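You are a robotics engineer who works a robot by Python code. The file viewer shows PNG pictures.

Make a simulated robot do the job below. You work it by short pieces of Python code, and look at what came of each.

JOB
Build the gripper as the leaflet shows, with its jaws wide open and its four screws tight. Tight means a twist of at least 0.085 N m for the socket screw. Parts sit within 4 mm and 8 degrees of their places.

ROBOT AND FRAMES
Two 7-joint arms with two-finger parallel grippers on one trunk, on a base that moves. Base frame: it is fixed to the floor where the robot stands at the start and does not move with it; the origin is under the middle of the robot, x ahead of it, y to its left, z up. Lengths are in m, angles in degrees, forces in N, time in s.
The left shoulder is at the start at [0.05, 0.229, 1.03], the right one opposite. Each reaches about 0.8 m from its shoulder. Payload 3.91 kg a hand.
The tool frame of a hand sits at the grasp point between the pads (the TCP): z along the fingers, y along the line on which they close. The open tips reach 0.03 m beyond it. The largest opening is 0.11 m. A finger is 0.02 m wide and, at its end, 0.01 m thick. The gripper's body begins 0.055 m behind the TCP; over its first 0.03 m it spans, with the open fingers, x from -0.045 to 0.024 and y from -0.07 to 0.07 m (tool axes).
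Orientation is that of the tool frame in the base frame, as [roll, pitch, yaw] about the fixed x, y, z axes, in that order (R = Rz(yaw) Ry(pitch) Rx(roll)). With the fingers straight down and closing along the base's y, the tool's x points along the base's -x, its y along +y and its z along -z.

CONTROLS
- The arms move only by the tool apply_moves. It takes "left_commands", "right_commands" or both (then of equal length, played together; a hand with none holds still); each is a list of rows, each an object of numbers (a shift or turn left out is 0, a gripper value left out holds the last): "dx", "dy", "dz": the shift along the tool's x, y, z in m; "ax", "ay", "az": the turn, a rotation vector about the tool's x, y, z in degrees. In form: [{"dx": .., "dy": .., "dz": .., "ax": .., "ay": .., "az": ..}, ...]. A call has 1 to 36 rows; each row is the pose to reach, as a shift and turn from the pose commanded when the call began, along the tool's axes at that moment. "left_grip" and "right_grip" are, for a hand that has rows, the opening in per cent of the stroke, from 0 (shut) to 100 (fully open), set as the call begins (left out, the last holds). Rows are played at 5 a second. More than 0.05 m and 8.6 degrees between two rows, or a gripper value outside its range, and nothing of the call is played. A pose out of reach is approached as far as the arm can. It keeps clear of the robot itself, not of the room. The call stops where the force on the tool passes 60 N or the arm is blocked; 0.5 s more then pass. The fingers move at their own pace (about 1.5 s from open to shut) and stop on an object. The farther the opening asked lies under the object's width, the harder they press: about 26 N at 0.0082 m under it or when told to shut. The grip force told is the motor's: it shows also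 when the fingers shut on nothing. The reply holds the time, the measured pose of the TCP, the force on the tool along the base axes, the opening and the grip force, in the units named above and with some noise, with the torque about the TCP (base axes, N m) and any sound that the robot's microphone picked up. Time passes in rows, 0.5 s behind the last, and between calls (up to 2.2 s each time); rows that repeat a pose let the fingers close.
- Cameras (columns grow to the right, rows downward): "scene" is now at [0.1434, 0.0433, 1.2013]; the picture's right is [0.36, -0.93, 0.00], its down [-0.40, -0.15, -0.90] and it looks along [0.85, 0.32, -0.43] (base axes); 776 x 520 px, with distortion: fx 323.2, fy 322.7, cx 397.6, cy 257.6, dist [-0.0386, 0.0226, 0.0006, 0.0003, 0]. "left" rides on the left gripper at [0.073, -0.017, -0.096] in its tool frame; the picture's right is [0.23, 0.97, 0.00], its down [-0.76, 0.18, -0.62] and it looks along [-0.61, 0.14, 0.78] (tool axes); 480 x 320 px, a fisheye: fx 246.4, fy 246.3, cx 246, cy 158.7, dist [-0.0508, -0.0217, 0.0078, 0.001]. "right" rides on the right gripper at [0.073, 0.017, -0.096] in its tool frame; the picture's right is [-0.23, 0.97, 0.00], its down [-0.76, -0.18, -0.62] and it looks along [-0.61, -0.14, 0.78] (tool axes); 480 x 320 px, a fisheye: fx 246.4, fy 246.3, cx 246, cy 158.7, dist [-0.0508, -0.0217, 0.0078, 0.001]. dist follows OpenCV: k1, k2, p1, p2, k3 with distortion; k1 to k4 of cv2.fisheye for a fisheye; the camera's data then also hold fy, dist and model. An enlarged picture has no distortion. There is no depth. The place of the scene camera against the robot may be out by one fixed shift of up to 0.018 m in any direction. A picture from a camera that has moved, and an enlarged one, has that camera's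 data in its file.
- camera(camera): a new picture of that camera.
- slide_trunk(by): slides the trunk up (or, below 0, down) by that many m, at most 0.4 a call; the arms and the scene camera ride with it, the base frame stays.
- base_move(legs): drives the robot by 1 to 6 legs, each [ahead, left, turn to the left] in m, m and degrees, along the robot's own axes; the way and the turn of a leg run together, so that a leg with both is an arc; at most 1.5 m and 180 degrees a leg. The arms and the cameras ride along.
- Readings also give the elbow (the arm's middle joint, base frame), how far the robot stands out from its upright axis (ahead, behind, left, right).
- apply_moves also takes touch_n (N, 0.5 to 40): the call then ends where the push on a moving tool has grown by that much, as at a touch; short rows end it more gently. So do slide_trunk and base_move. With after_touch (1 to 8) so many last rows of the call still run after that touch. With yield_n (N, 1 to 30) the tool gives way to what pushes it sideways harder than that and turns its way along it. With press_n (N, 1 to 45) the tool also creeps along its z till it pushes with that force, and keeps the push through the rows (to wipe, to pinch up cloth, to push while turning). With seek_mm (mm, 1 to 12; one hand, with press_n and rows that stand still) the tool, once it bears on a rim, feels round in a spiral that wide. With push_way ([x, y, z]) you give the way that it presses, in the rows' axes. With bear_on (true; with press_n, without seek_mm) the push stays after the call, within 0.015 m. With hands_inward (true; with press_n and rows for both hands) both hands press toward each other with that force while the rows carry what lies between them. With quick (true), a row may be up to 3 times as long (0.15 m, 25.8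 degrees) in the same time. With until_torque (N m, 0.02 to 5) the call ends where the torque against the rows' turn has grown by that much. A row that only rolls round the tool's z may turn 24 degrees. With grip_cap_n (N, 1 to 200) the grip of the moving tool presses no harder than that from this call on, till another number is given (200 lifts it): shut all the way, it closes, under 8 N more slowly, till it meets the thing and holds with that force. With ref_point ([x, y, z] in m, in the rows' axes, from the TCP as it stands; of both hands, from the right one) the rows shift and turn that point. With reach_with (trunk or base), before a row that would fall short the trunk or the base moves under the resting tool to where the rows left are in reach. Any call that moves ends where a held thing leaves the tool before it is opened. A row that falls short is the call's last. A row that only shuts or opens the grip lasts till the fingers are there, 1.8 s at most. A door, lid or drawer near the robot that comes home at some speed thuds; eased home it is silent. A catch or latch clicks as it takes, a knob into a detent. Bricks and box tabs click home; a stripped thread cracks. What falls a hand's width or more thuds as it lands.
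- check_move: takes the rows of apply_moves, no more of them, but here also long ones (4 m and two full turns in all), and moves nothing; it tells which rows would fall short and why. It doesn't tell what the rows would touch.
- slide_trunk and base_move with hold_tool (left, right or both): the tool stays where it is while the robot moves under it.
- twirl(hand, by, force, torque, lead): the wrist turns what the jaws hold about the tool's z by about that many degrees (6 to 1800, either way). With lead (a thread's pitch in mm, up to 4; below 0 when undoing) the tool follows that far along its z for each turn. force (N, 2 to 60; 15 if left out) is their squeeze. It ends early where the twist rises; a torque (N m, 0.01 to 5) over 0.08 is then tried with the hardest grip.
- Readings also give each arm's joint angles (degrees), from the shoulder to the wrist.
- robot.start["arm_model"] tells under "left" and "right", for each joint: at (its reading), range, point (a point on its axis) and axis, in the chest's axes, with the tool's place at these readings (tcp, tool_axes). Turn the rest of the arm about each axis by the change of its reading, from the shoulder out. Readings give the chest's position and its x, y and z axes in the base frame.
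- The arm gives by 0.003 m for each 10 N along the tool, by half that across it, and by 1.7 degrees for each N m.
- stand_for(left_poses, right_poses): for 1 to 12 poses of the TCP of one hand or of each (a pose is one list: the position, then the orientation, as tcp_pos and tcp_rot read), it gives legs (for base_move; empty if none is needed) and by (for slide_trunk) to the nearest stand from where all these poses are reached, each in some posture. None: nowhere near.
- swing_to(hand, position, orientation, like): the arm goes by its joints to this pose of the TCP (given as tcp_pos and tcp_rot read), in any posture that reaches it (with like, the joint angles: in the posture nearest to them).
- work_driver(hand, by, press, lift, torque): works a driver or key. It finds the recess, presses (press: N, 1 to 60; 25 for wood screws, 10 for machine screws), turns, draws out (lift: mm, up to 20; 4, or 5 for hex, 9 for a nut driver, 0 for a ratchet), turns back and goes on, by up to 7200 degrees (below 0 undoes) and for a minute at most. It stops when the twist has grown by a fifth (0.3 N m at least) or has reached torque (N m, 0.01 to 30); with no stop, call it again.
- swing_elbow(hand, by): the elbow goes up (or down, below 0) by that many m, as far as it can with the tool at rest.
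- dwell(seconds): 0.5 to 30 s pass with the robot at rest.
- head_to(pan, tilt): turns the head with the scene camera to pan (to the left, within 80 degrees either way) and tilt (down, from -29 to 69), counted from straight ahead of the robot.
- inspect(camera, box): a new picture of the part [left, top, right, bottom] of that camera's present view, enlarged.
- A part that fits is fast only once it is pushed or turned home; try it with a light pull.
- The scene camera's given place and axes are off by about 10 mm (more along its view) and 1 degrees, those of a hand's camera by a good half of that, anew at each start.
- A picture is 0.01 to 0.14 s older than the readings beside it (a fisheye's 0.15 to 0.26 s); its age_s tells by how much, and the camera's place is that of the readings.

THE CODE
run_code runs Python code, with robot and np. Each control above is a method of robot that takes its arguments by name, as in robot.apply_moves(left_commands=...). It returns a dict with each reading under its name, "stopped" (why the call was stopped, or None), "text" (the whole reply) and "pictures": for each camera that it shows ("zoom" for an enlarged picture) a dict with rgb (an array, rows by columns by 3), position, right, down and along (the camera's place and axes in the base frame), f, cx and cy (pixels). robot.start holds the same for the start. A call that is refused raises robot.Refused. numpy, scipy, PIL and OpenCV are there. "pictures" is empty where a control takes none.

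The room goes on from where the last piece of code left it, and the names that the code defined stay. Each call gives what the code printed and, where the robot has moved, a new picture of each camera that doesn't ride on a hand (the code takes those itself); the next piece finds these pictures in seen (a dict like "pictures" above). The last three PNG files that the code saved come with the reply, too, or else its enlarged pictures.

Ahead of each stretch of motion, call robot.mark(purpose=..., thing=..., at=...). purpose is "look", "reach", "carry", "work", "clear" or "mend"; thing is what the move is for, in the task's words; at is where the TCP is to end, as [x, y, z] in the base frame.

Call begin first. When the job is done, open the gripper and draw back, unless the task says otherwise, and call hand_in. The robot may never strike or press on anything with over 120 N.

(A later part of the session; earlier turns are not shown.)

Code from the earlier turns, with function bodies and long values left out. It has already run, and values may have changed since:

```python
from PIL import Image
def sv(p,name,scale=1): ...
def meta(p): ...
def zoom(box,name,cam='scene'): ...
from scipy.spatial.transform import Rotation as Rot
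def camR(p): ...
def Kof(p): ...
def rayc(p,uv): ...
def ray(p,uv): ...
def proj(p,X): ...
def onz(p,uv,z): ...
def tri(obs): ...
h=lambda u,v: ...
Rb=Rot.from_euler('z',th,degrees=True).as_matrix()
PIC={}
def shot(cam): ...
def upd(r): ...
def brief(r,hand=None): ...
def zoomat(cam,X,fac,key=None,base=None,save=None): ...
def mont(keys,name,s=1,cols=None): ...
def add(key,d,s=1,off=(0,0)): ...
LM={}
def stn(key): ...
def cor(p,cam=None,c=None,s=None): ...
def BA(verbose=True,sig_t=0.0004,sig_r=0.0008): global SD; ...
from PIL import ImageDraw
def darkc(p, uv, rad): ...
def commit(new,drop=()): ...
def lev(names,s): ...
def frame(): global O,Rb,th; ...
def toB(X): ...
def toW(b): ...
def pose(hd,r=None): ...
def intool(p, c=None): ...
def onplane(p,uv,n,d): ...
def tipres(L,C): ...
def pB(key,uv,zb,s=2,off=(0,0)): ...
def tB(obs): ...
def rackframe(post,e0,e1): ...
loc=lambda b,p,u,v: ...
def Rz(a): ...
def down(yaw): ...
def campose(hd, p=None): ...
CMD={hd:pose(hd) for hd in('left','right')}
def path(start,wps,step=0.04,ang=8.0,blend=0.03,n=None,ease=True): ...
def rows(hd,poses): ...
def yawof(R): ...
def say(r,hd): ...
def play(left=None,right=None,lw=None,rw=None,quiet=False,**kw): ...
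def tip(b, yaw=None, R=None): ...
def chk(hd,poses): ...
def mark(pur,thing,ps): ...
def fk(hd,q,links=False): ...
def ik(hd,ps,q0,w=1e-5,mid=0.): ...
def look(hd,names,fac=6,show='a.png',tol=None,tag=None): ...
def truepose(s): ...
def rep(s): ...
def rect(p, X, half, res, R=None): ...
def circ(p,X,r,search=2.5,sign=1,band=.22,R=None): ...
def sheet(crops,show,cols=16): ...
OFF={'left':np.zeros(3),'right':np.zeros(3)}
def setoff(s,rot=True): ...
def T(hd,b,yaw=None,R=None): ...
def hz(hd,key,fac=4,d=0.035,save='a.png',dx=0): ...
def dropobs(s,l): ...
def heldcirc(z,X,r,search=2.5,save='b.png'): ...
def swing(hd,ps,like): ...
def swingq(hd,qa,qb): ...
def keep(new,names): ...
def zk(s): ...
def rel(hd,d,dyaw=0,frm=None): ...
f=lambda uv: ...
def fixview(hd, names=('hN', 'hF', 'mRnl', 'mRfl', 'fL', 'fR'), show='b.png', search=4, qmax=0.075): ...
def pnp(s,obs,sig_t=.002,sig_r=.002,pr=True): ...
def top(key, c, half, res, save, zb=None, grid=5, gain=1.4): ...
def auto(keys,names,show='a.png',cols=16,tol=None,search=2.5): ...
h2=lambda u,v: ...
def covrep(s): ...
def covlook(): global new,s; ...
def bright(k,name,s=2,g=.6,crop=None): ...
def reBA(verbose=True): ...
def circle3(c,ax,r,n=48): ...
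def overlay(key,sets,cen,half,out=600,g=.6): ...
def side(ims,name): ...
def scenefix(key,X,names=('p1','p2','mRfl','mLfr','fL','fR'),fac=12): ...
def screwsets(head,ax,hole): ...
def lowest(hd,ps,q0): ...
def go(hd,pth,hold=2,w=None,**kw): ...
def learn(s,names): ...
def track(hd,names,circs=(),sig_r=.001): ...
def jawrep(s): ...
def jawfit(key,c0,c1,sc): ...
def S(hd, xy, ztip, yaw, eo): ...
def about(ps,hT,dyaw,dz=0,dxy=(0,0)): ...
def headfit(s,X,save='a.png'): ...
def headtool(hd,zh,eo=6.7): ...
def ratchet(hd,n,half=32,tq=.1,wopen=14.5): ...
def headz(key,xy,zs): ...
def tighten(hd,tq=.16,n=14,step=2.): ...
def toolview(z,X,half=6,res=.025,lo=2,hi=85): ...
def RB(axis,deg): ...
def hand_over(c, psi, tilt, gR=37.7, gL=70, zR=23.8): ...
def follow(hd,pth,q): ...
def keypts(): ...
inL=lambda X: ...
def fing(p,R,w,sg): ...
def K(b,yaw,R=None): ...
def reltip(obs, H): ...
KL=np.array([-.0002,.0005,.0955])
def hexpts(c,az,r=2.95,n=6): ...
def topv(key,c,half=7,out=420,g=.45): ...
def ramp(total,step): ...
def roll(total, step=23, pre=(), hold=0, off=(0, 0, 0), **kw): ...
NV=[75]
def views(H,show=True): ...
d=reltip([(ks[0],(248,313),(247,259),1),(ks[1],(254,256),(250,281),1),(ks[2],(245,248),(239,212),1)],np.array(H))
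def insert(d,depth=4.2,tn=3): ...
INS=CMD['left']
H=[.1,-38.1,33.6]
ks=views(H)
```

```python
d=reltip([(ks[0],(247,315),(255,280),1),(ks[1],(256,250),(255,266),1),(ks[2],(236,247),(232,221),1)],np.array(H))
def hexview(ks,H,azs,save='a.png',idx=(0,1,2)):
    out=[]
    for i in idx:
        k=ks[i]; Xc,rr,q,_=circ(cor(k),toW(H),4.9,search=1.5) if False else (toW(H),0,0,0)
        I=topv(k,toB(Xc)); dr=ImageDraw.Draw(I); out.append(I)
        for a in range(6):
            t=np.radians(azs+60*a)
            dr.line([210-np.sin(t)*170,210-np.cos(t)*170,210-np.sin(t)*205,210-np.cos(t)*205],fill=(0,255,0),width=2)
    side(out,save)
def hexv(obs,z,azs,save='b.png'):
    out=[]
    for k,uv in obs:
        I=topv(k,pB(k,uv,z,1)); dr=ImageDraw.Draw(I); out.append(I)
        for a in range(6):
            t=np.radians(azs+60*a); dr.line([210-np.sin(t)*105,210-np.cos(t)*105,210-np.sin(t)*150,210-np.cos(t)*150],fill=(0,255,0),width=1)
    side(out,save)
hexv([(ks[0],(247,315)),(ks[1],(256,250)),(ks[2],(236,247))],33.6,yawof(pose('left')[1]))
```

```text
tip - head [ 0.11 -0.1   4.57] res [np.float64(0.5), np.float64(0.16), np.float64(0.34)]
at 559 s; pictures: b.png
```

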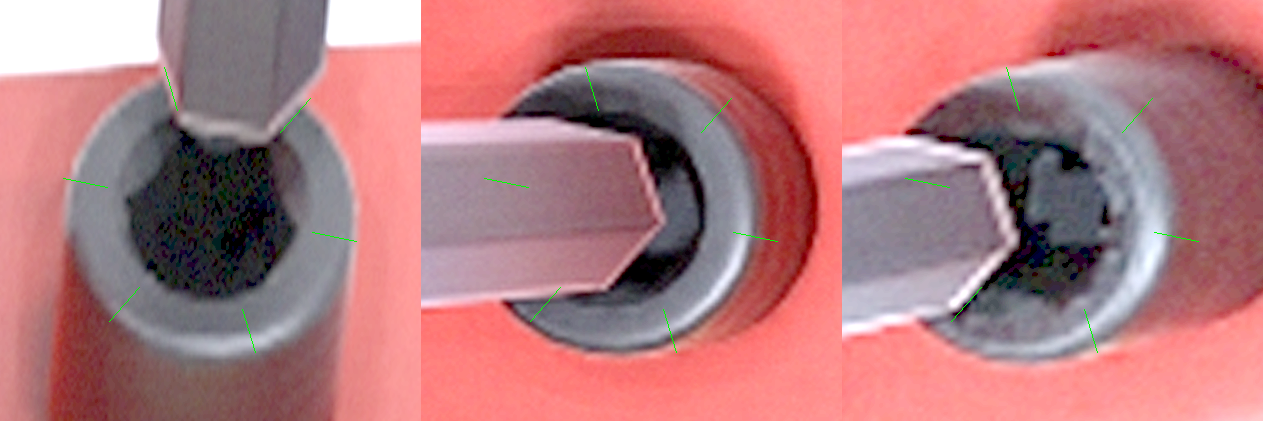

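```python
r=insert(d+np.array([-.6,-.5,0]))
zr=toB(pose('left')[0]+pose('left')[1]@KL)[2]
if zr<33:
    r=roll(300,step=10,hold=2,until_torque=.08); print(r['text'][-300:])
ks=views(H)
```

```text
t=560.9 left tip=[ -0.8 -37.4  97.3] yaw=77.7 z=[ 0.001 -0.004 -1.   ] F=[0.6 0.3 0.5] T=[-0.019 -0.025 -0.01 ] w=4.4 g=26.3 q=[107   4 -94  72 107 -92 146] stop=stopped in row 9 (left hand): the force on the tool changed by as much as was asked; the commanded pose now lies on the row's line, as far along as the tool got
    ["left joints allow a turn about the tool's z of: [320.0, -30.0]", "stopped in row 9 (left hand): the force on the tool changed by as much as was asked; the commanded pose now lies on the row's line, as far along as the tool got"]
   depth about 4.7 key tip read [ -1.2 -37.4  31.8]
t=567.5 left tip=[ -1.5 -36.2  97.5] yaw=137.6 z=[ 0.004 -0.004 -1.   ] F=[-0.5  0.5 -1.7] T=[-0.013  0.057 -0.04 ] w=4.4 g=26.1 q=[  98    3  -80   72   95 -102 -152] stop=None
    ["left joints allow a turn about the tool's z of: [20.0, -330.0]"]
   key tip read [ -1.7 -36.7  32. ]
l's z of: [20.0, -330.0]
trunk travel left (down, up): [-0.287, 0.216]
robot x, y, heading: [0.2173, 0.1528, 17.9]
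stands out: [0.586, 0.295, 0.295, 0.522]
chest position: [0.2158, 0.154, 1.0647]
chest axes: [[0.9513, 0.3082, 0.0], [-0.3082, 0.9513, 0.0], [0.0, 0.0, 1.0]]
head pan, tilt: [0.0, 44.9]
pnp S79 {'mRfl': 0.2, 'mLfr': 0.4, 'fL': 0.3, 'fR': 0.2} [-0.    0.    0.01] [ 0.2 -0.2  0.1]
at 568 s; pictures: scene, a.png
```

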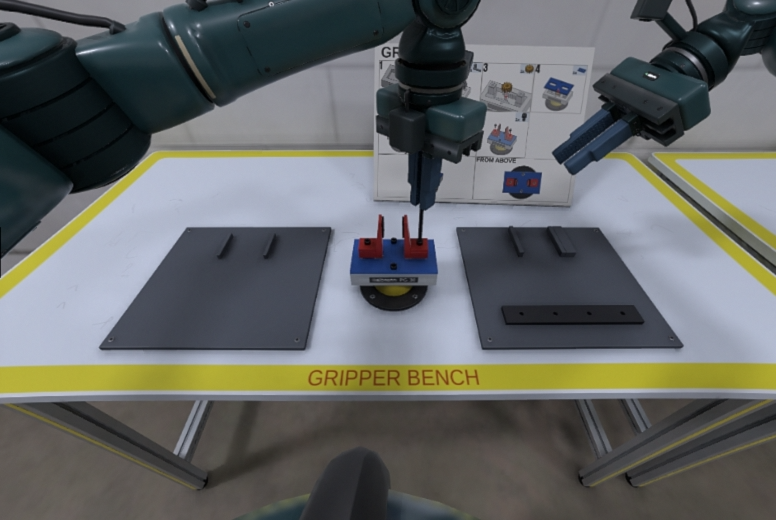

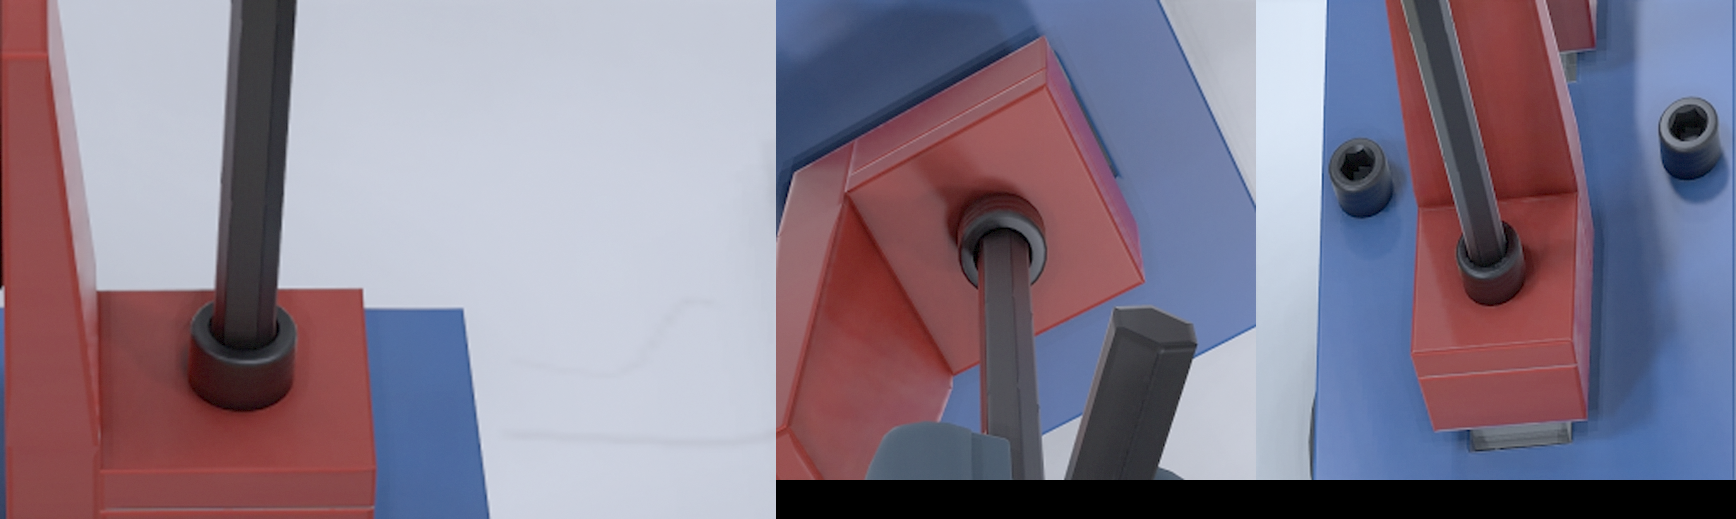

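```python
mark('work','jaw screw',CMD['left'])
r=roll(-243,pre=[(0,0,-4),(0,0,-7),(0,0,-7)],hold=2)
H=[.1,-37.7,32.9]; ks=views(H)
```

```text
t=571.2 left tip=[ -0.3 -38.  103.9] yaw=20.5 z=[ 0.001 -0.003 -1.   ] F=[-0.2 -0.2 -0.3] T=[ 0.013  0.006 -0.02 ] w=4.4 g=26.2 q=[106   3 -90  71 105 -95  89] stop=None
    ["left joints allow a turn about the tool's z of: [260.0, -100.0]"]
   key tip read [ -0.2 -37.7  38.4]
pnp S80 {'mRfl': 0.3, 'mLfr': 0.4, 'fL': 0.2, 'fR': 0.2} [-0.  0.  0.] [ 0.1 -0.2  0.2]
at 571 s; pictures: scene, a.png
```

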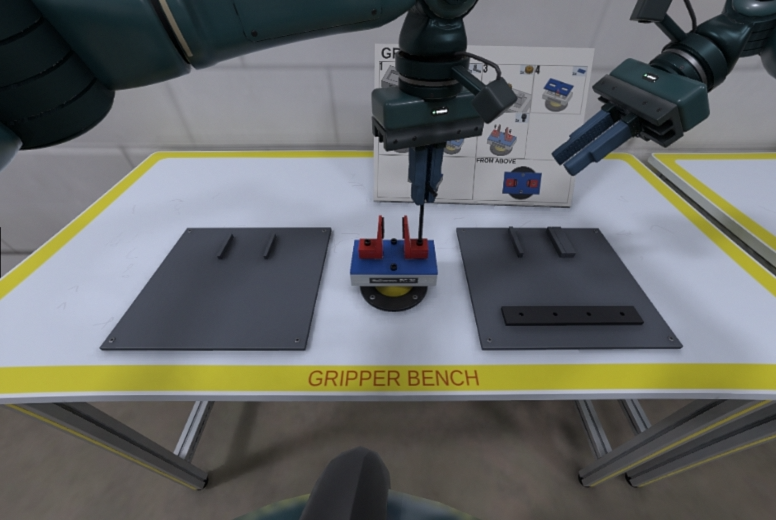

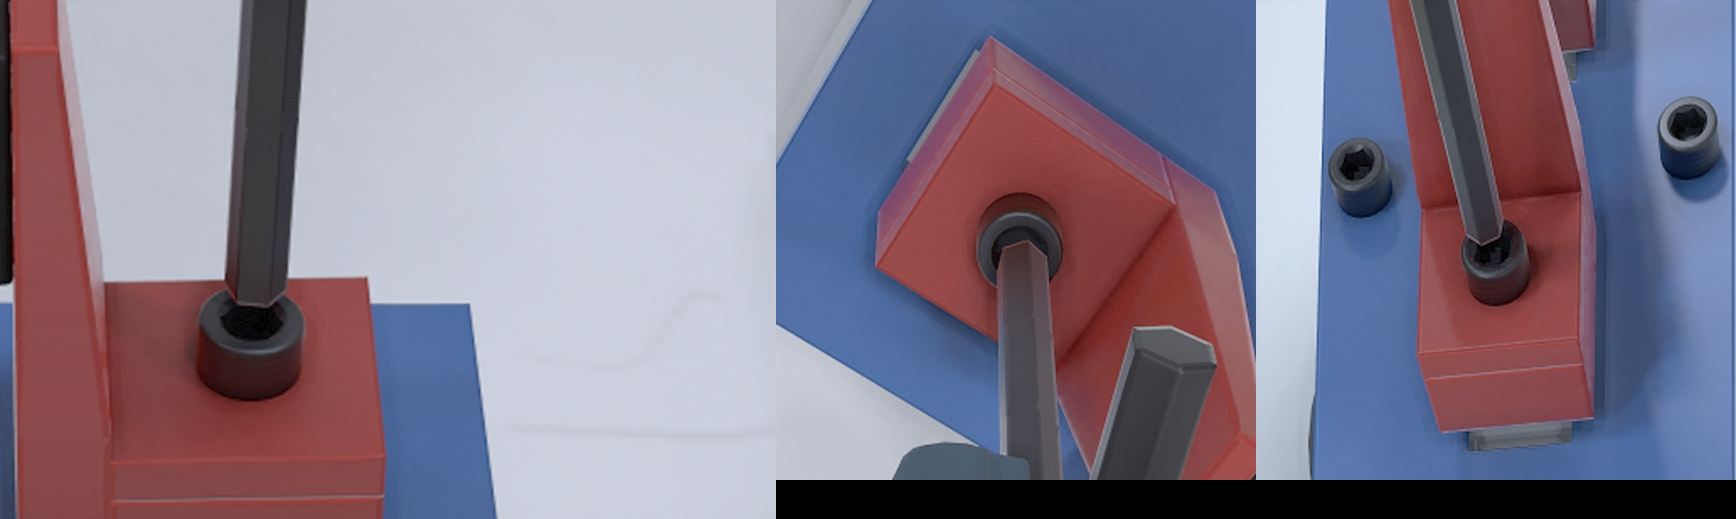

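```python
d=reltip([(ks[0],(252,319),(256,287),1),(ks[1],(244,248),(246,265),1),(ks[2],(238,252),(229,225),1)],np.array(H))
r=insert(d+np.array([-.4,-.2,0]))
zr=toB(pose('left')[0]+pose('left')[1]@KL)[2]
if zr<32.3:
    r=roll(230,step=7,hold=1,until_torque=.08); print(r['text'][-400:])
ks=views(H)
```

```text
tip - head [-0.38  0.12  4.71] res [np.float64(0.44), np.float64(0.36), np.float64(0.26)]
t=573.7 left tip=[  0.4 -38.3  95.7] yaw=20.5 z=[-0.002 -0.004 -1.   ] F=[-0.5  0.8  0.5] T=[ 0.009  0.028 -0.02 ] w=4.4 g=26.1 q=[105   3 -91  71 104 -95  89] stop=stopped in row 9 (left hand): the force on the tool changed by as much as was asked; the commanded pose now lies on the row's line, as far along as the tool got
    ["left joints allow a turn about the tool's z of: [260.0, -110.0]", "stopped in row 9 (left hand): the force on the tool changed by as much as was asked; the commanded pose now lies on the row's line, as far along as the tool got"]
   depth about 3.5 key tip read [  0.2 -38.   30.2]
t=581.0 left tip=[ -0.4 -36.8  95.7] yaw=-165.7 z=[ 0.003 -0.006 -1.   ] F=[-0.  -0.4 -0.2] T=[0.028 0.085 0.04 ] w=4.5 g=26.3 q=[  99    3  -82   72   96 -100  -96] stop=stopped in row 28 (left hand): the torque grew by the amount asked; the commanded pose is now the measured one
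    ["left joints allow a turn about the tool's z of: [70.0, -270.0]", 'stopped in row 28 (left hand): the torque grew by the amount asked; the commanded pose is now the measured one']
   key tip read [ -0.3 -37.7  30.2]
0.0, -270.0]
trunk travel left (down, up): [-0.287, 0.216]
robot x, y, heading: [0.2174, 0.1528, 17.9]
stands out: [0.586, 0.295, 0.295, 0.522]
chest position: [0.2167, 0.1536, 1.0666]
chest axes: [[0.9513, 0.3082, 0.0], [-0.3082, 0.9513, 0.0], [0.0, 0.0, 1.0]]
head pan, tilt: [0.0, 44.9]
stopped in row 28 (left hand): the torque grew by the amount asked; the commanded pose is now the measured one
pnp S81 {'mRfl': 0.2, 'mLfr': 0.4, 'fL': 0.2, 'fR': 0.2} [-0.  0.  0.] [ 0.2 -0.2  0.1]
at 581 s; pictures: scene, a.png
```

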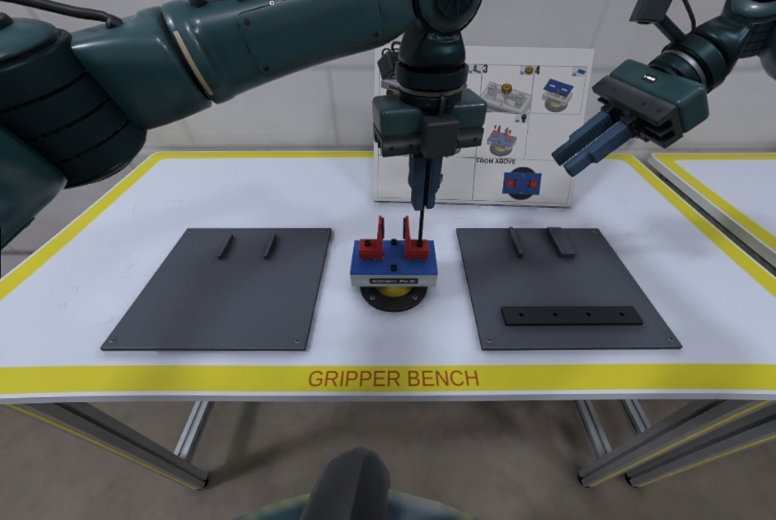

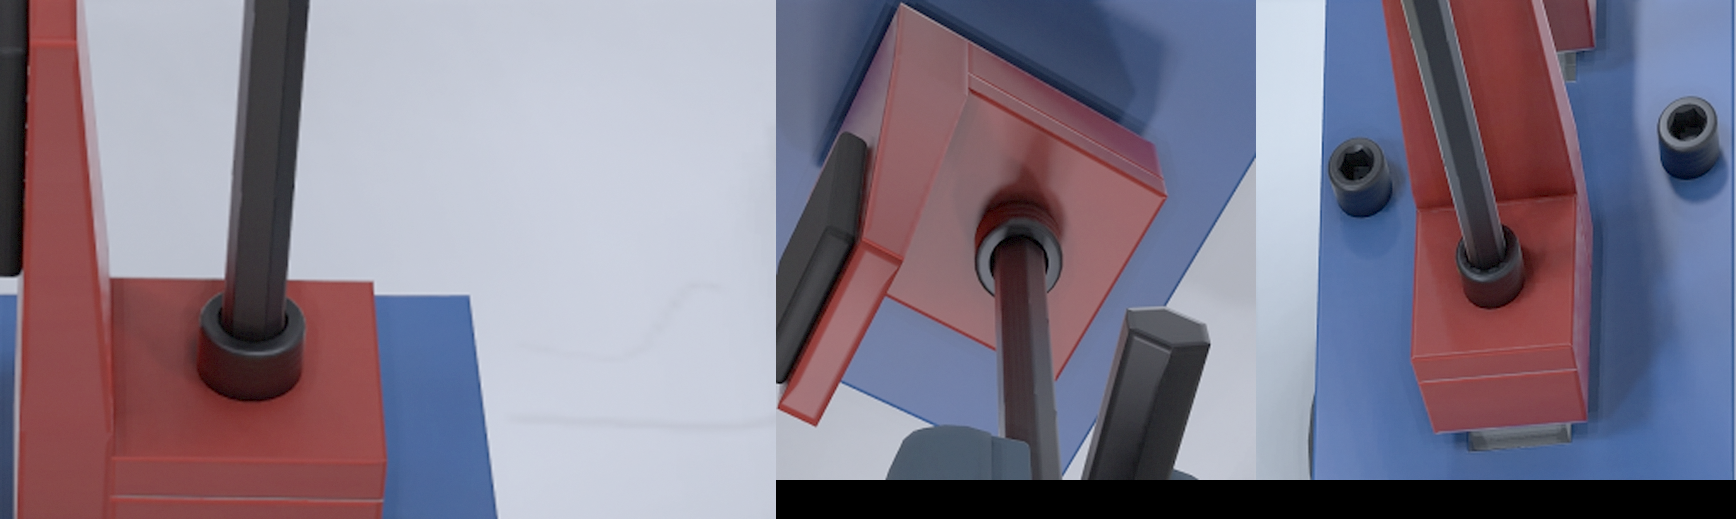

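```python
def tq(n=10):
    v=[]
    for i in range(n):
        r=robot.camera(camera='left')
        if 'left_ft_torque' not in r: print(r.keys()); return None
        v.append(np.r_[r['left_ft_torque'],r['left_wrist_force'],r['left_width']*1000,r['clock']])
    v=np.array(v); print('   Tz %.3f +- %.3f  T'%(v[:,2].mean(),v[:,2].std()/np.sqrt(n)),v[:,:2].mean(0).round(3),'F',(Rb.T@v[:,3:6].mean(0)).round(1),'w %.2f'%v[:,6].mean(),'t',v[0,7],v[-1,7]); return v[:,2].mean()
t0=tq()
```

```text
dict_keys(['stopped', 'text', 'taken', 'pictures'])
at 581 s; pictures: none, as the robot has not moved
```

```python
def snug(target=.145,steps=(5,3,3,3,3,3,3,3),stop_w=.0062):
    log=[]
    for a in steps:
        c=CMD['left']; r=upd(robot.apply_moves(left_commands=[dict(az=a*.6),dict(az=a),dict(az=a),dict(az=a)]))
        CMD['left']=(c[0],c[1]@Rot.from_euler('z',a,degrees=True).as_matrix())
        tz=r['left_ft_torque'][2]; log.append(tz)
        print('yaw %.1f Tz %.2f w %.1f F'%(yawof(pose('left')[1]),tz,r['left_width']*1000),(Rb.T@r['left_wrist_force']).round(1),[l for l in r['text'].split('\n') if 'sound' in l or 'mean' in l or 'heard' in l],r['stopped'])
        if tz>=target or r['stopped'] or r['left_width']>stop_w: break
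    return log
mark('work','jaw screw',CMD['left'])
lg=snug(steps=(5,3,3,3))
ks=views(H)
```

```text
yaw -170.5 Tz 0.07 w 4.4 F [-0.8 -0.5  0.1] ['left_mean force: [-0.49, 0.02, 0.2]', 'right_mean force: [0.09, 0.12, 0.49]'] None
yaw -173.5 Tz 0.06 w 4.4 F [ 0.4 -0.   0.9] ['left_mean force: [-0.07, -0.03, 0.35]', 'right_mean force: [0.01, -0.08, 0.14]'] None
yaw -176.4 Tz 0.09 w 4.4 F [-0.9  0.5  0.8] ['left_mean force: [-0.93, -0.42, 0.44]', 'right_mean force: [0.16, -0.12, -0.17]'] None
yaw -179.4 Tz 0.10 w 4.5 F [-1.5 -1.2  0.6] ['left_mean force: [-0.63, -0.21, -0.47]', 'right_mean force: [0.01, -0.02, -0.32]'] None
pnp S82 {'mRfl': 0.3, 'mLfr': 0.3, 'fL': 0.1, 'fR': 0.2} [-0.  0. -0.] [ 0.2 -0.2  0.2]
at 585 s; pictures: scene, a.png
```

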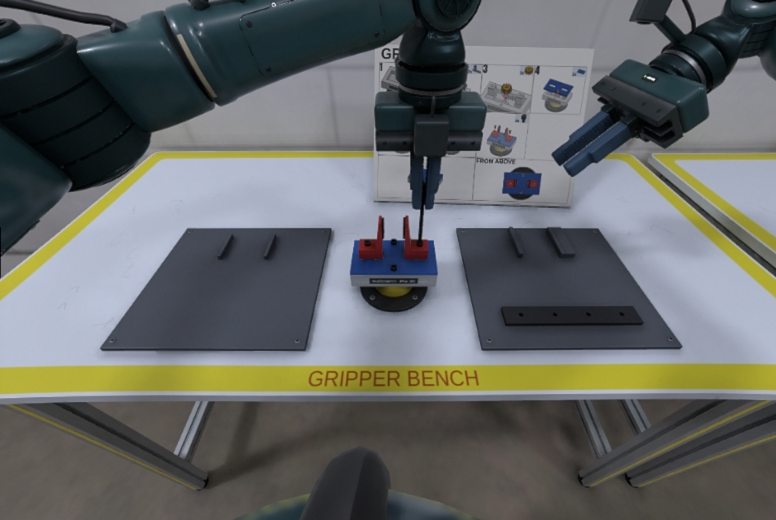

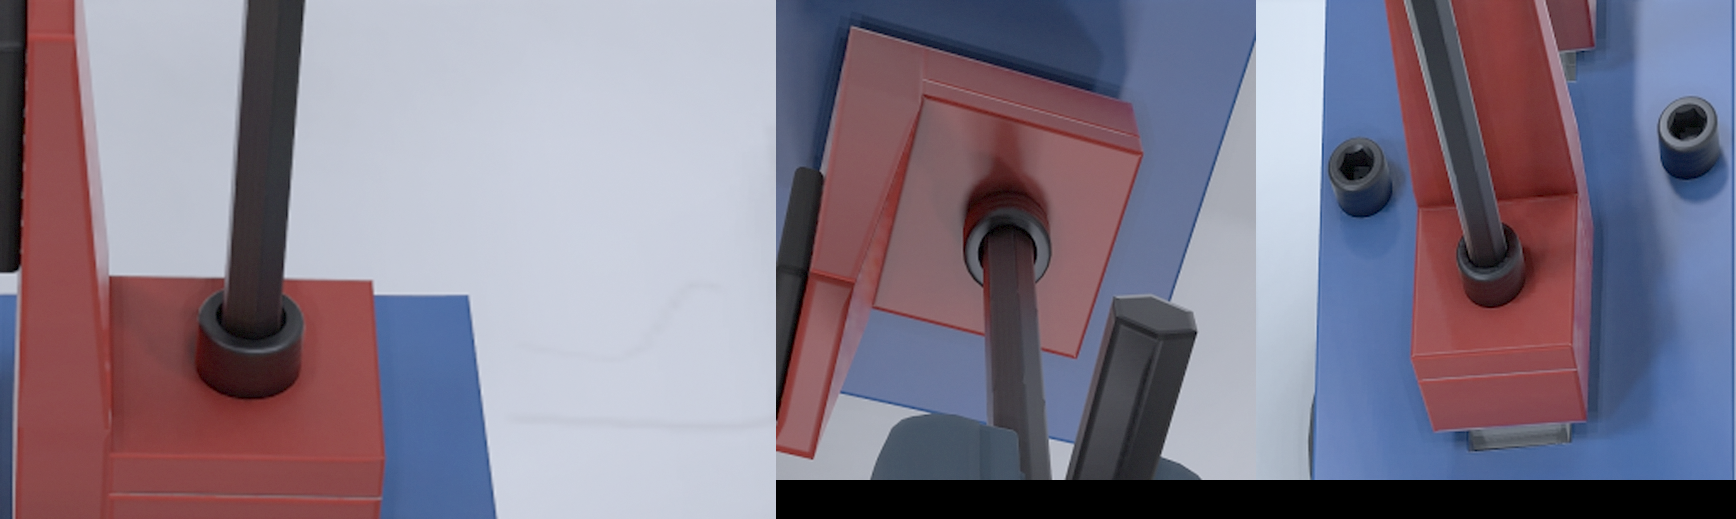

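```python
lg=snug(target=.15,steps=(8,5,4))
r=upd(robot.dwell(seconds=0.5)); print(r['left_ft_torque'])
ks=views(H)
```

```text
yaw 172.6 Tz 0.11 w 4.5 F [-0.7 -1.2  0. ] ['left_mean force: [-0.55, -0.18, -0.17]', 'right_mean force: [-0.03, -0.03, -0.35]'] None
yaw 167.4 Tz 0.12 w 4.5 F [-0.5  0.5  0.4] ['left_mean force: [-0.24, 0.04, -0.32]', 'right_mean force: [-0.5, 0.23, -0.24]'] None
yaw 163.5 Tz 0.12 w 4.5 F [-0.7 -0.2  0.2] ['left_mean force: [-0.14, -0.35, -0.2]', 'right_mean force: [0.18, -0.39, 0.5]'] None
[-0.03, -0.01, 0.14]
pnp S83 {'mRfl': 0.3, 'mLfr': 0.4, 'fL': 0.2, 'fR': 0.2} [-0.  0.  0.] [ 0.2 -0.2  0.1]
at 588 s; pictures: scene, a.png
```

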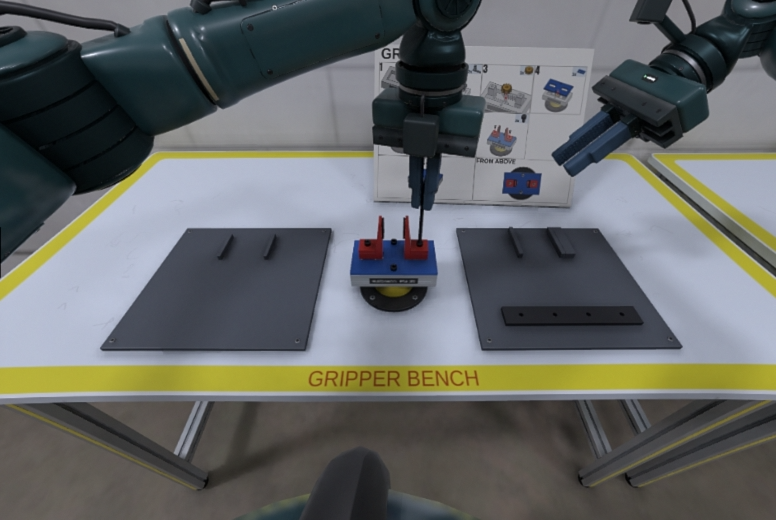

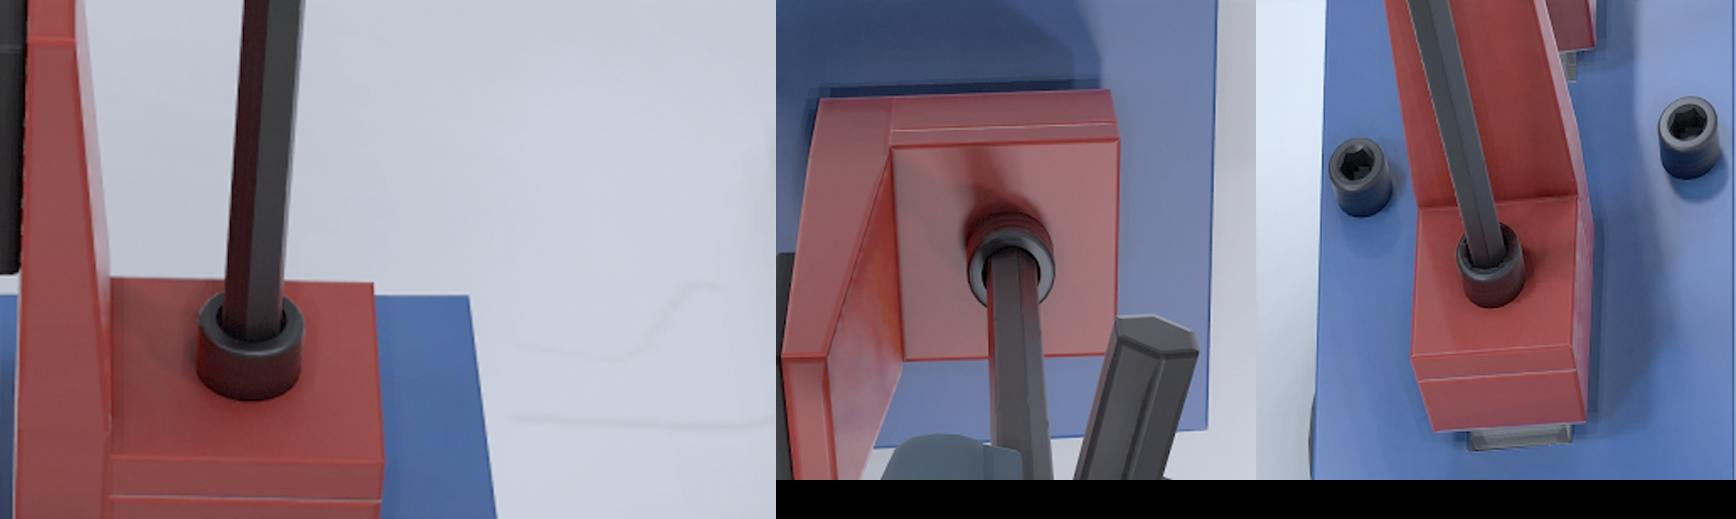

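```python
lg=snug(target=.15,steps=(7,))
sF=np.array(toB(LM['sF'])); sN=np.array(toB(LM['sN'])); sL=np.array([.4,37.5,32.8]); print(sF,sN)
scenefix('S84_z',toW([0,0,20]),names=('mRfl','mLfr','fL','fR'),fac=8); 
bl=shot('left'); bl['cam']='left'; PIC['L84_full']=bl; br=shot('right'); br['cam']='right'; PIC['R84_full']=br; bs=shot('scene')
rowsI=[]
for nm,Hh in(('F',sF),('N',sN),('L',sL)):
    t=[]
    for cam,b,k,f in(('scene',bs,'S84_'+nm,24),('left',bl,'L84_'+nm,14),('right',br,'R84_'+nm,16)):
        uv=proj(cor(b,cam),toW(Hh)); zoomat(cam,uv,f,k,b); t.append(topv(k,Hh,half=7,out=320))
    rowsI.append(np.hstack([np.array(x) for x in t]))
Image.fromarray(np.vstack(rowsI)).save('a.png')
```

```text
yaw 156.7 Tz 0.14 w 4.5 F [ 0.2 -0.7  0.3] ['left_mean force: [-0.05, -0.22, -0.92]', 'right_mean force: [0.36, -0.17, -0.04]'] None
[27.4  0.  11. ] [-27.6  -0.   11. ]
pnp S84 {'mRfl': 0.1, 'mLfr': 0.4, 'fL': 0.3, 'fR': 0.1} [-0.    0.    0.01] [ 0.2 -0.3  0.1]
code130:5: RuntimeWarning: invalid value encountered in divide
  p=cor(key); im,G=rect(p,toW(c),half,2*half/out); a=(im/255.)**g; a=(a-np.percentile(a,1))/(np.percentile(a,90)-np.percentile(a,1)); return Image.fromarray((np.clip(a,0,1)*255).astype(np.uint8))
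code130:5: RuntimeWarning: invalid value encountered in cast
  p=cor(key); im,G=rect(p,toW(c),half,2*half/out); a=(im/255.)**g; a=(a-np.percentile(a,1))/(np.percentile(a,90)-np.percentile(a,1)); return Image.fromarray((np.clip(a,0,1)*255).astype(np.uint8))
at 589 s; pictures: scene, a.png
```

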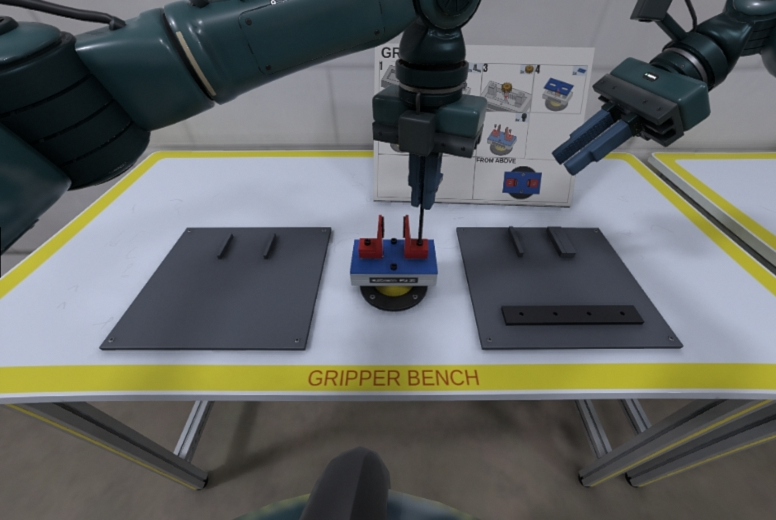

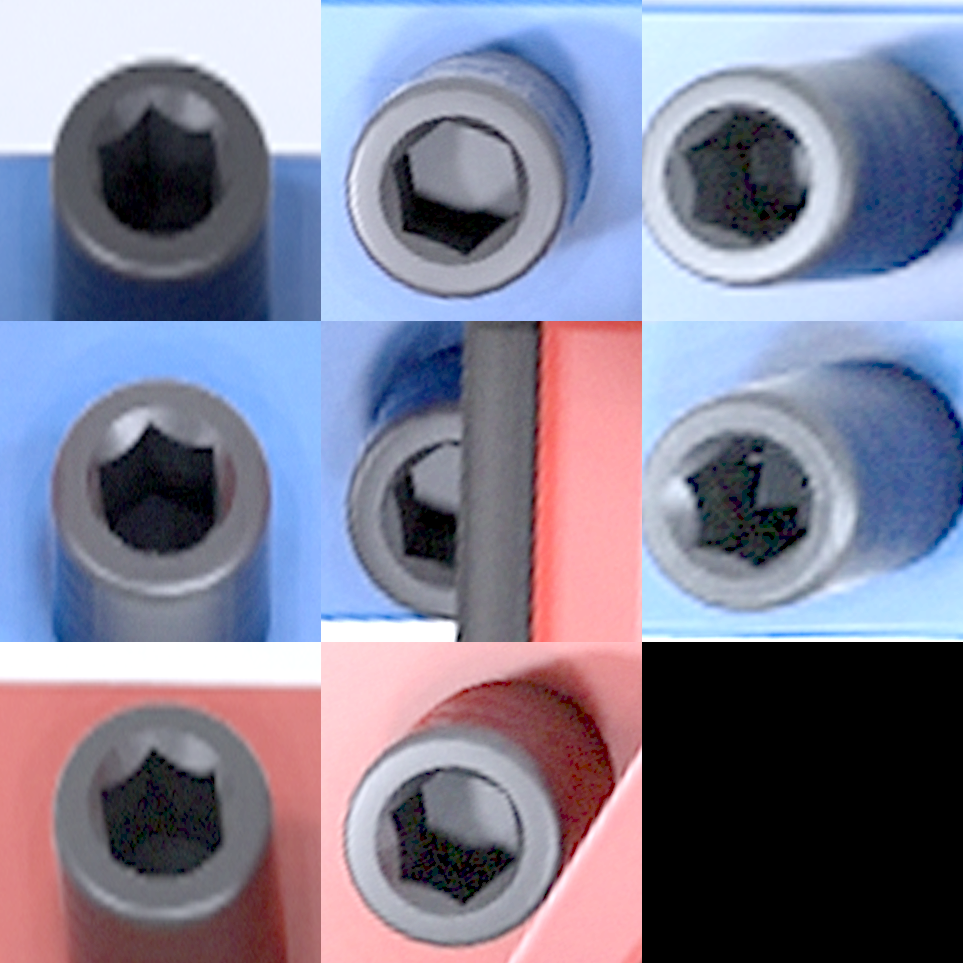

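```python
c=CMD['left']; y0=yawof(c[1]); kb=toB(c[0]+c[1]@KL+OFF['left']); print(kb,y0)
un=about(c,KL,7); up=about(c,KL,7,12)
goal=K([27.4,0,19.5],249.5)
pth=[about(c,KL,4),un]+path(un,[up,K([26,-36,44],195),K([28.5,-8,34],235),K([27.4,0,27],249.5),goal],step=.012,ang=8,blend=.008)
print([toB(p+R@KL).round(0).tolist() for p,R in pth])
mark('carry','hex key',goal)
r=go('left',pth,hold=3); print('key tip read',toB(pose('left')[0]+pose('left')[1]@KL).round(1))
NV[0]=85; H=sF; ks=views(H)
```

```text
[ -0.8769 -37.5452  29.1896] 156.27838188056455
[[-1.0, -38.0, 30.0], [-1.0, -38.0, 30.0], [-1.0, -38.0, 37.0], [4.0, -37.0, 42.0], [10.0, -37.0, 43.0], [17.0, -37.0, 44.0], [22.0, -36.0, 44.0], [26.0, -32.0, 44.0], [27.0, -28.0, 42.0], [28.0, -22.0, 40.0], [28.0, -17.0, 38.0], [28.0, -12.0, 36.0], [28.0, -7.0, 33.0], [28.0, -2.0, 30.0], [28.0, -0.0, 25.0], [28.0, 0.0, 20.0]]
t=592.6 left tip=[27.6  1.  85.8] yaw=-110.6 z=[-0.004 -0.    -1.   ] F=[ 1.1 -0.3 -0.4] T=[ 0.051 -0.038 -0.02 ] w=4.4 g=25.9 q=[  98    8  -84   70   95 -100  -47] stop=None
    ["left joints allow a turn about the tool's z of: [120.0, -220.0]"]
key tip read [27.7  0.6 20.3]
pnp S85 {'mRfl': 0.3, 'mLfr': 0.2, 'fL': 0.2, 'fR': 0.1} [ 0.  0. -0.] [ 0.1 -0.3  0.1]
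at 593 s; pictures: scene, a.png
```

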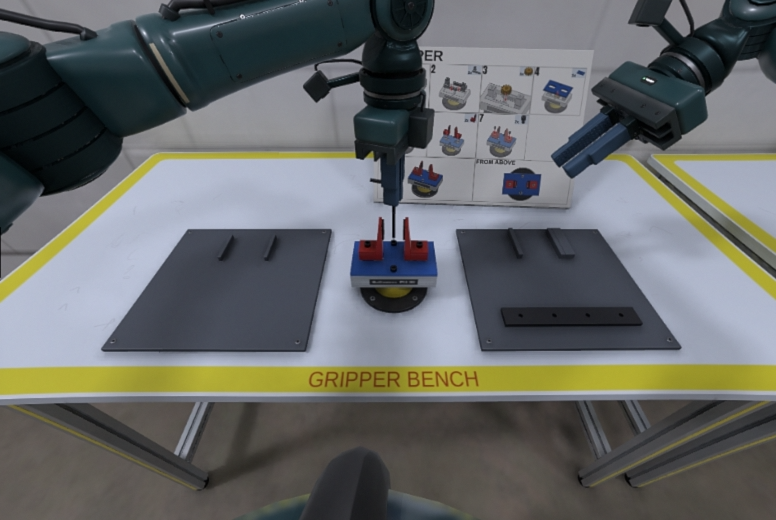

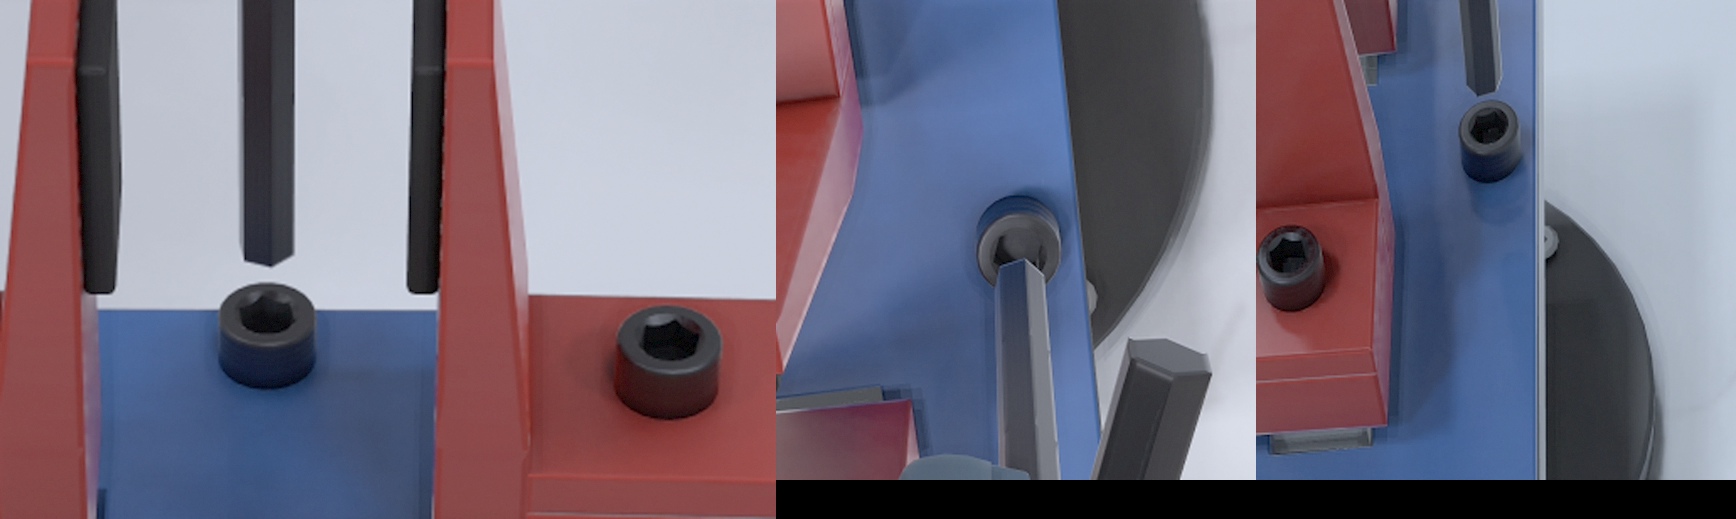

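```python
d=reltip([(ks[0],(267,312),(269,250),1),(ks[1],(242,252),(244,283),1),(ks[2],(232,126),(228,80),1)],np.array(H))
def insert(d,depth=4.2,tn=3,thing='screw'):
    w1=rel('left',[-d[0],-d[1],min(0,-(d[2]-2.5))]); w2=rel('left',[-d[0],-d[1],-d[2]-depth])
    z0=toB(pose('left')[0])[2]; mark('work',thing,w2)
    r=go('left',[w1,w1]+path(w1,[w2],step=.0012,ease=False),hold=1,touch_n=tn)
    dep=z0-toB(pose('left')[0])[2]-d[2]
    print('   depth about %.1f'%dep,'key tip read',toB(pose('left')[0]+pose('left')[1]@KL).round(1)); return dep
dep=insert(d+np.array([-.3,0,0]),thing='cover screw')
ks=views(H)
```

```text
tip - head [-0.04 -0.14  8.44] res [np.float64(0.27), np.float64(0.16), np.float64(0.24)]
t=594.8 left tip=[27.9  1.1 73.4] yaw=-110.1 z=[-0.002  0.001 -1.   ] F=[0.4 0.2 1.2] T=[ 0.032 -0.032 -0.01 ] w=4.4 g=25.7 q=[ 99   8 -86  70  97 -98 -46] stop=None
    ["left joints allow a turn about the tool's z of: [120.0, -220.0]"]
   depth about 4.0 key tip read [28.2  0.8  7.9]
pnp S86 {'mRfl': 0.3, 'mLfr': 0.4, 'fL': 0.3, 'fR': 0.2} [-0.  0.  0.] [ 0.4 -0.2 -0.1]
at 595 s; pictures: scene, a.png
```

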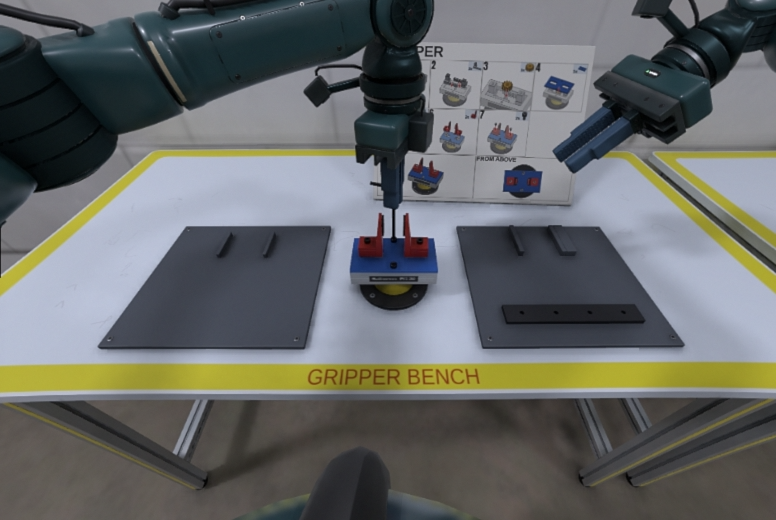

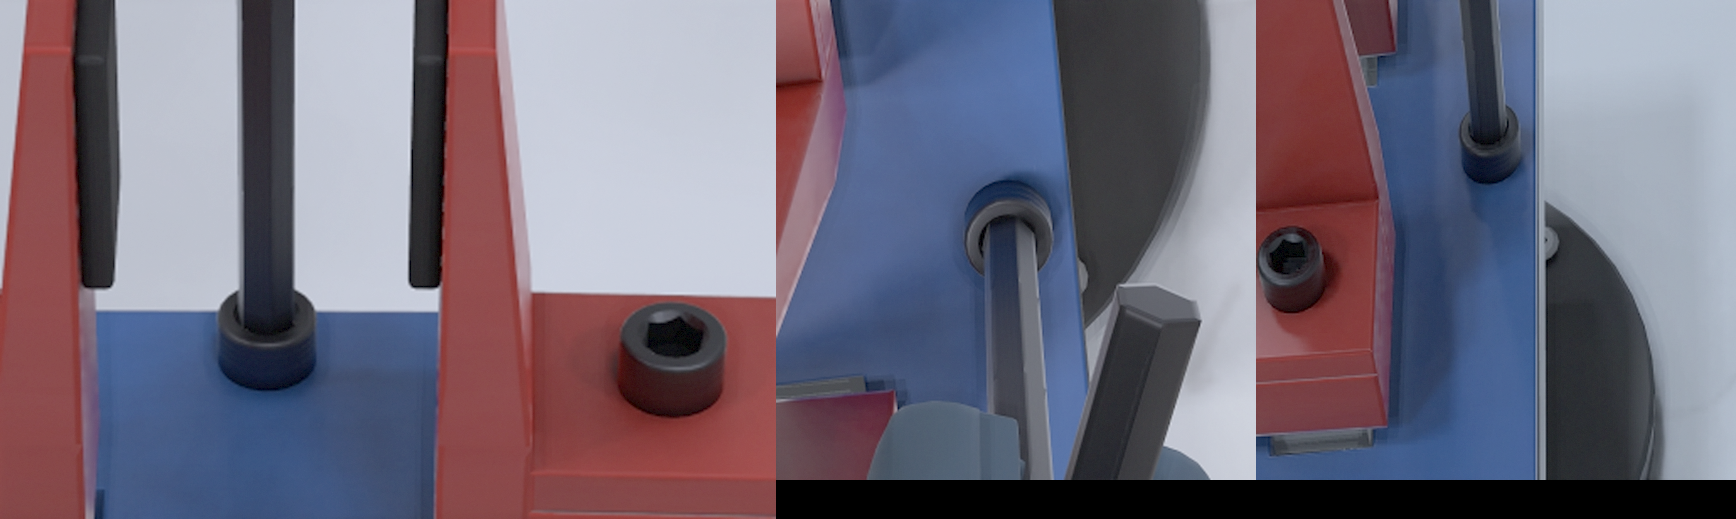

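```python
def finish(total=80):
    y0=yawof(pose('left')[1])
    r=roll(total,step=3,hold=0,until_torque=.14)
    print('   turned %.1f'%((y0-yawof(pose('left')[1])+180)%360-180),[l for l in r['text'].split('\n') if 'sound' in l or 'heard' in l])
    return r
mark('work','cover screw',CMD['left'])
r=finish()
if r['left_ft_torque'][2]<.14: lg=snug(target=.135,steps=(4,6,6))
ks=views(H)
```

```text
t=598.2 left tip=[28.2  0.8 73.4] yaw=-139.2 z=[-0.008 -0.002 -1.   ] F=[ 0.6 -0.5  1.1] T=[-0.038 -0.019  0.01 ] w=4.5 g=25.5 q=[  98    8  -84   70   95 -100  -76] stop=stopped in row 12 (left hand): the torque grew by the amount asked; the commanded pose is now the measured one
    ["left joints allow a turn about the tool's z of: [90.0, -250.0]", 'stopped in row 12 (left hand): the torque grew by the amount asked; the commanded pose is now the measured one']
   key tip read [27.9  0.1  7.9]
   turned 29.1 []
yaw -142.5 Tz 0.10 w 4.5 F [ 0.7 -1.9 -0.7] ['left_mean force: [-0.02, -1.9, 0.03]', 'right_mean force: [0.03, 0.03, -0.05]'] None
yaw -148.9 Tz 0.04 w 4.5 F [ 0.1 -0.9 -0.3] ['left_mean force: [-0.69, -0.96, -0.46]', 'right_mean force: [-0.13, 0.03, -0.07]'] None
yaw -154.9 Tz 0.17 w 4.5 F [ 0.3 -0.5  0.3] ['left_mean force: [-0.49, -0.04, -0.18]', 'right_mean force: [0.41, 0.0, -0.05]'] None
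pnp S87 {'mRfl': 0.2, 'mLfr': 0.3, 'fL': 0.2, 'fR': 0.1} [-0.  0.  0.] [ 0.3 -0.3  0.1]
at 601 s; pictures: scene, a.png
```

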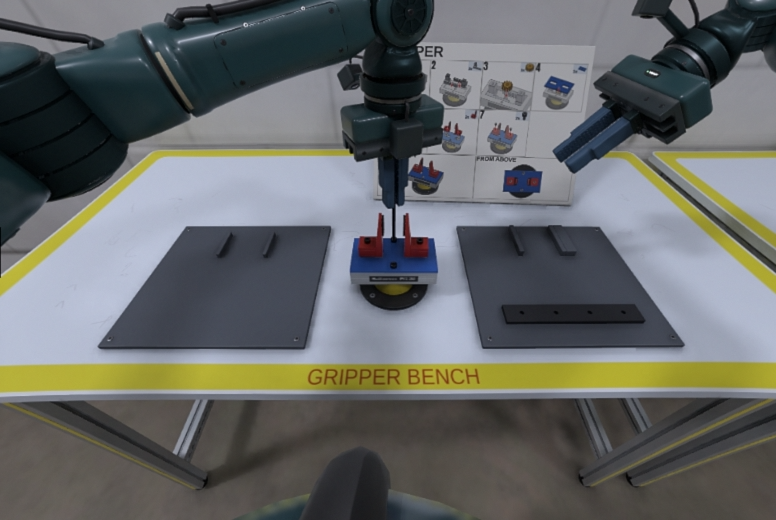

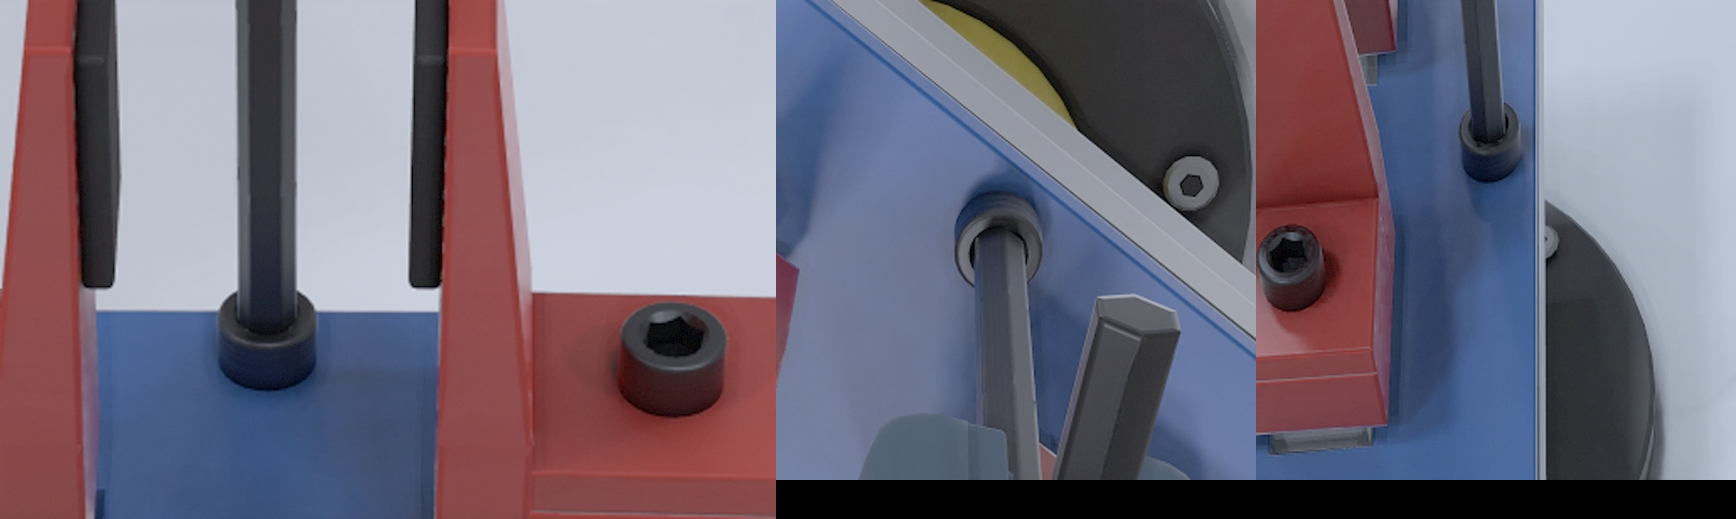

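```python
c=CMD['left']; un=about(c,KL,5); up=about(c,KL,5,13)
goal=K([-27.6,0,18],-112)
pth=[about(c,KL,3),un]+path(un,[up,K([0,0,27],-130),K([-27.6,0,25],-112),goal],step=.012,ang=8,blend=.007)
print([toB(p+R@KL).round(0).tolist() for p,R in pth])
mark('carry','hex key',goal)
r=go('left',pth,hold=3); print('key tip read',toB(pose('left')[0]+pose('left')[1]@KL).round(1))
H=sN; ks=views(H)
bs=shot('scene'); zoomat('scene',toW(sF),24,ks[0][:-2]+'_F',bs); zoomat('scene',toW([0,-37.7,32.8]),24,ks[0][:-2]+'_R',bs)
zoomat('right',proj(cor(PIC[ks[2][:-2]+'_full']),toW(sF)),16,ks[2][:-2]+'_F',PIC[ks[2][:-2]+'_full'])
side([topv(ks[2][:-2]+'_F',sF),topv(ks[0][:-2]+'_R',[0,-37.7,32.8])],'b.png')
```

```text
[[28.0, 0.0, 8.0], [28.0, 0.0, 8.0], [28.0, 0.0, 15.0], [23.0, 0.0, 22.0], [12.0, 0.0, 25.0], [1.0, 0.0, 27.0], [-10.0, -0.0, 27.0], [-21.0, -0.0, 26.0], [-27.0, 0.0, 23.0], [-27.0, -0.0, 19.0]]
t=603.7 left tip=[-27.1  -0.2  84.5] yaw=-111.9 z=[-0.005  0.002 -1.   ] F=[-0.   0.2  0.6] T=[ 0.009 -0.003 -0.03 ] w=4.4 g=26.2 q=[ 99  12 -83  85  98 -99 -37] stop=None
    ["left joints allow a turn about the tool's z of: [130.0, -210.0]"]
key tip read [-27.   -0.4  19. ]
pnp S88 {'mRfl': 0.2, 'mLfr': 0.4, 'fL': 0.2, 'fR': 0.2} [-0.    0.    0.01] [ 0.2 -0.2  0.1]
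at 604 s; pictures: scene, a.png, b.png
```

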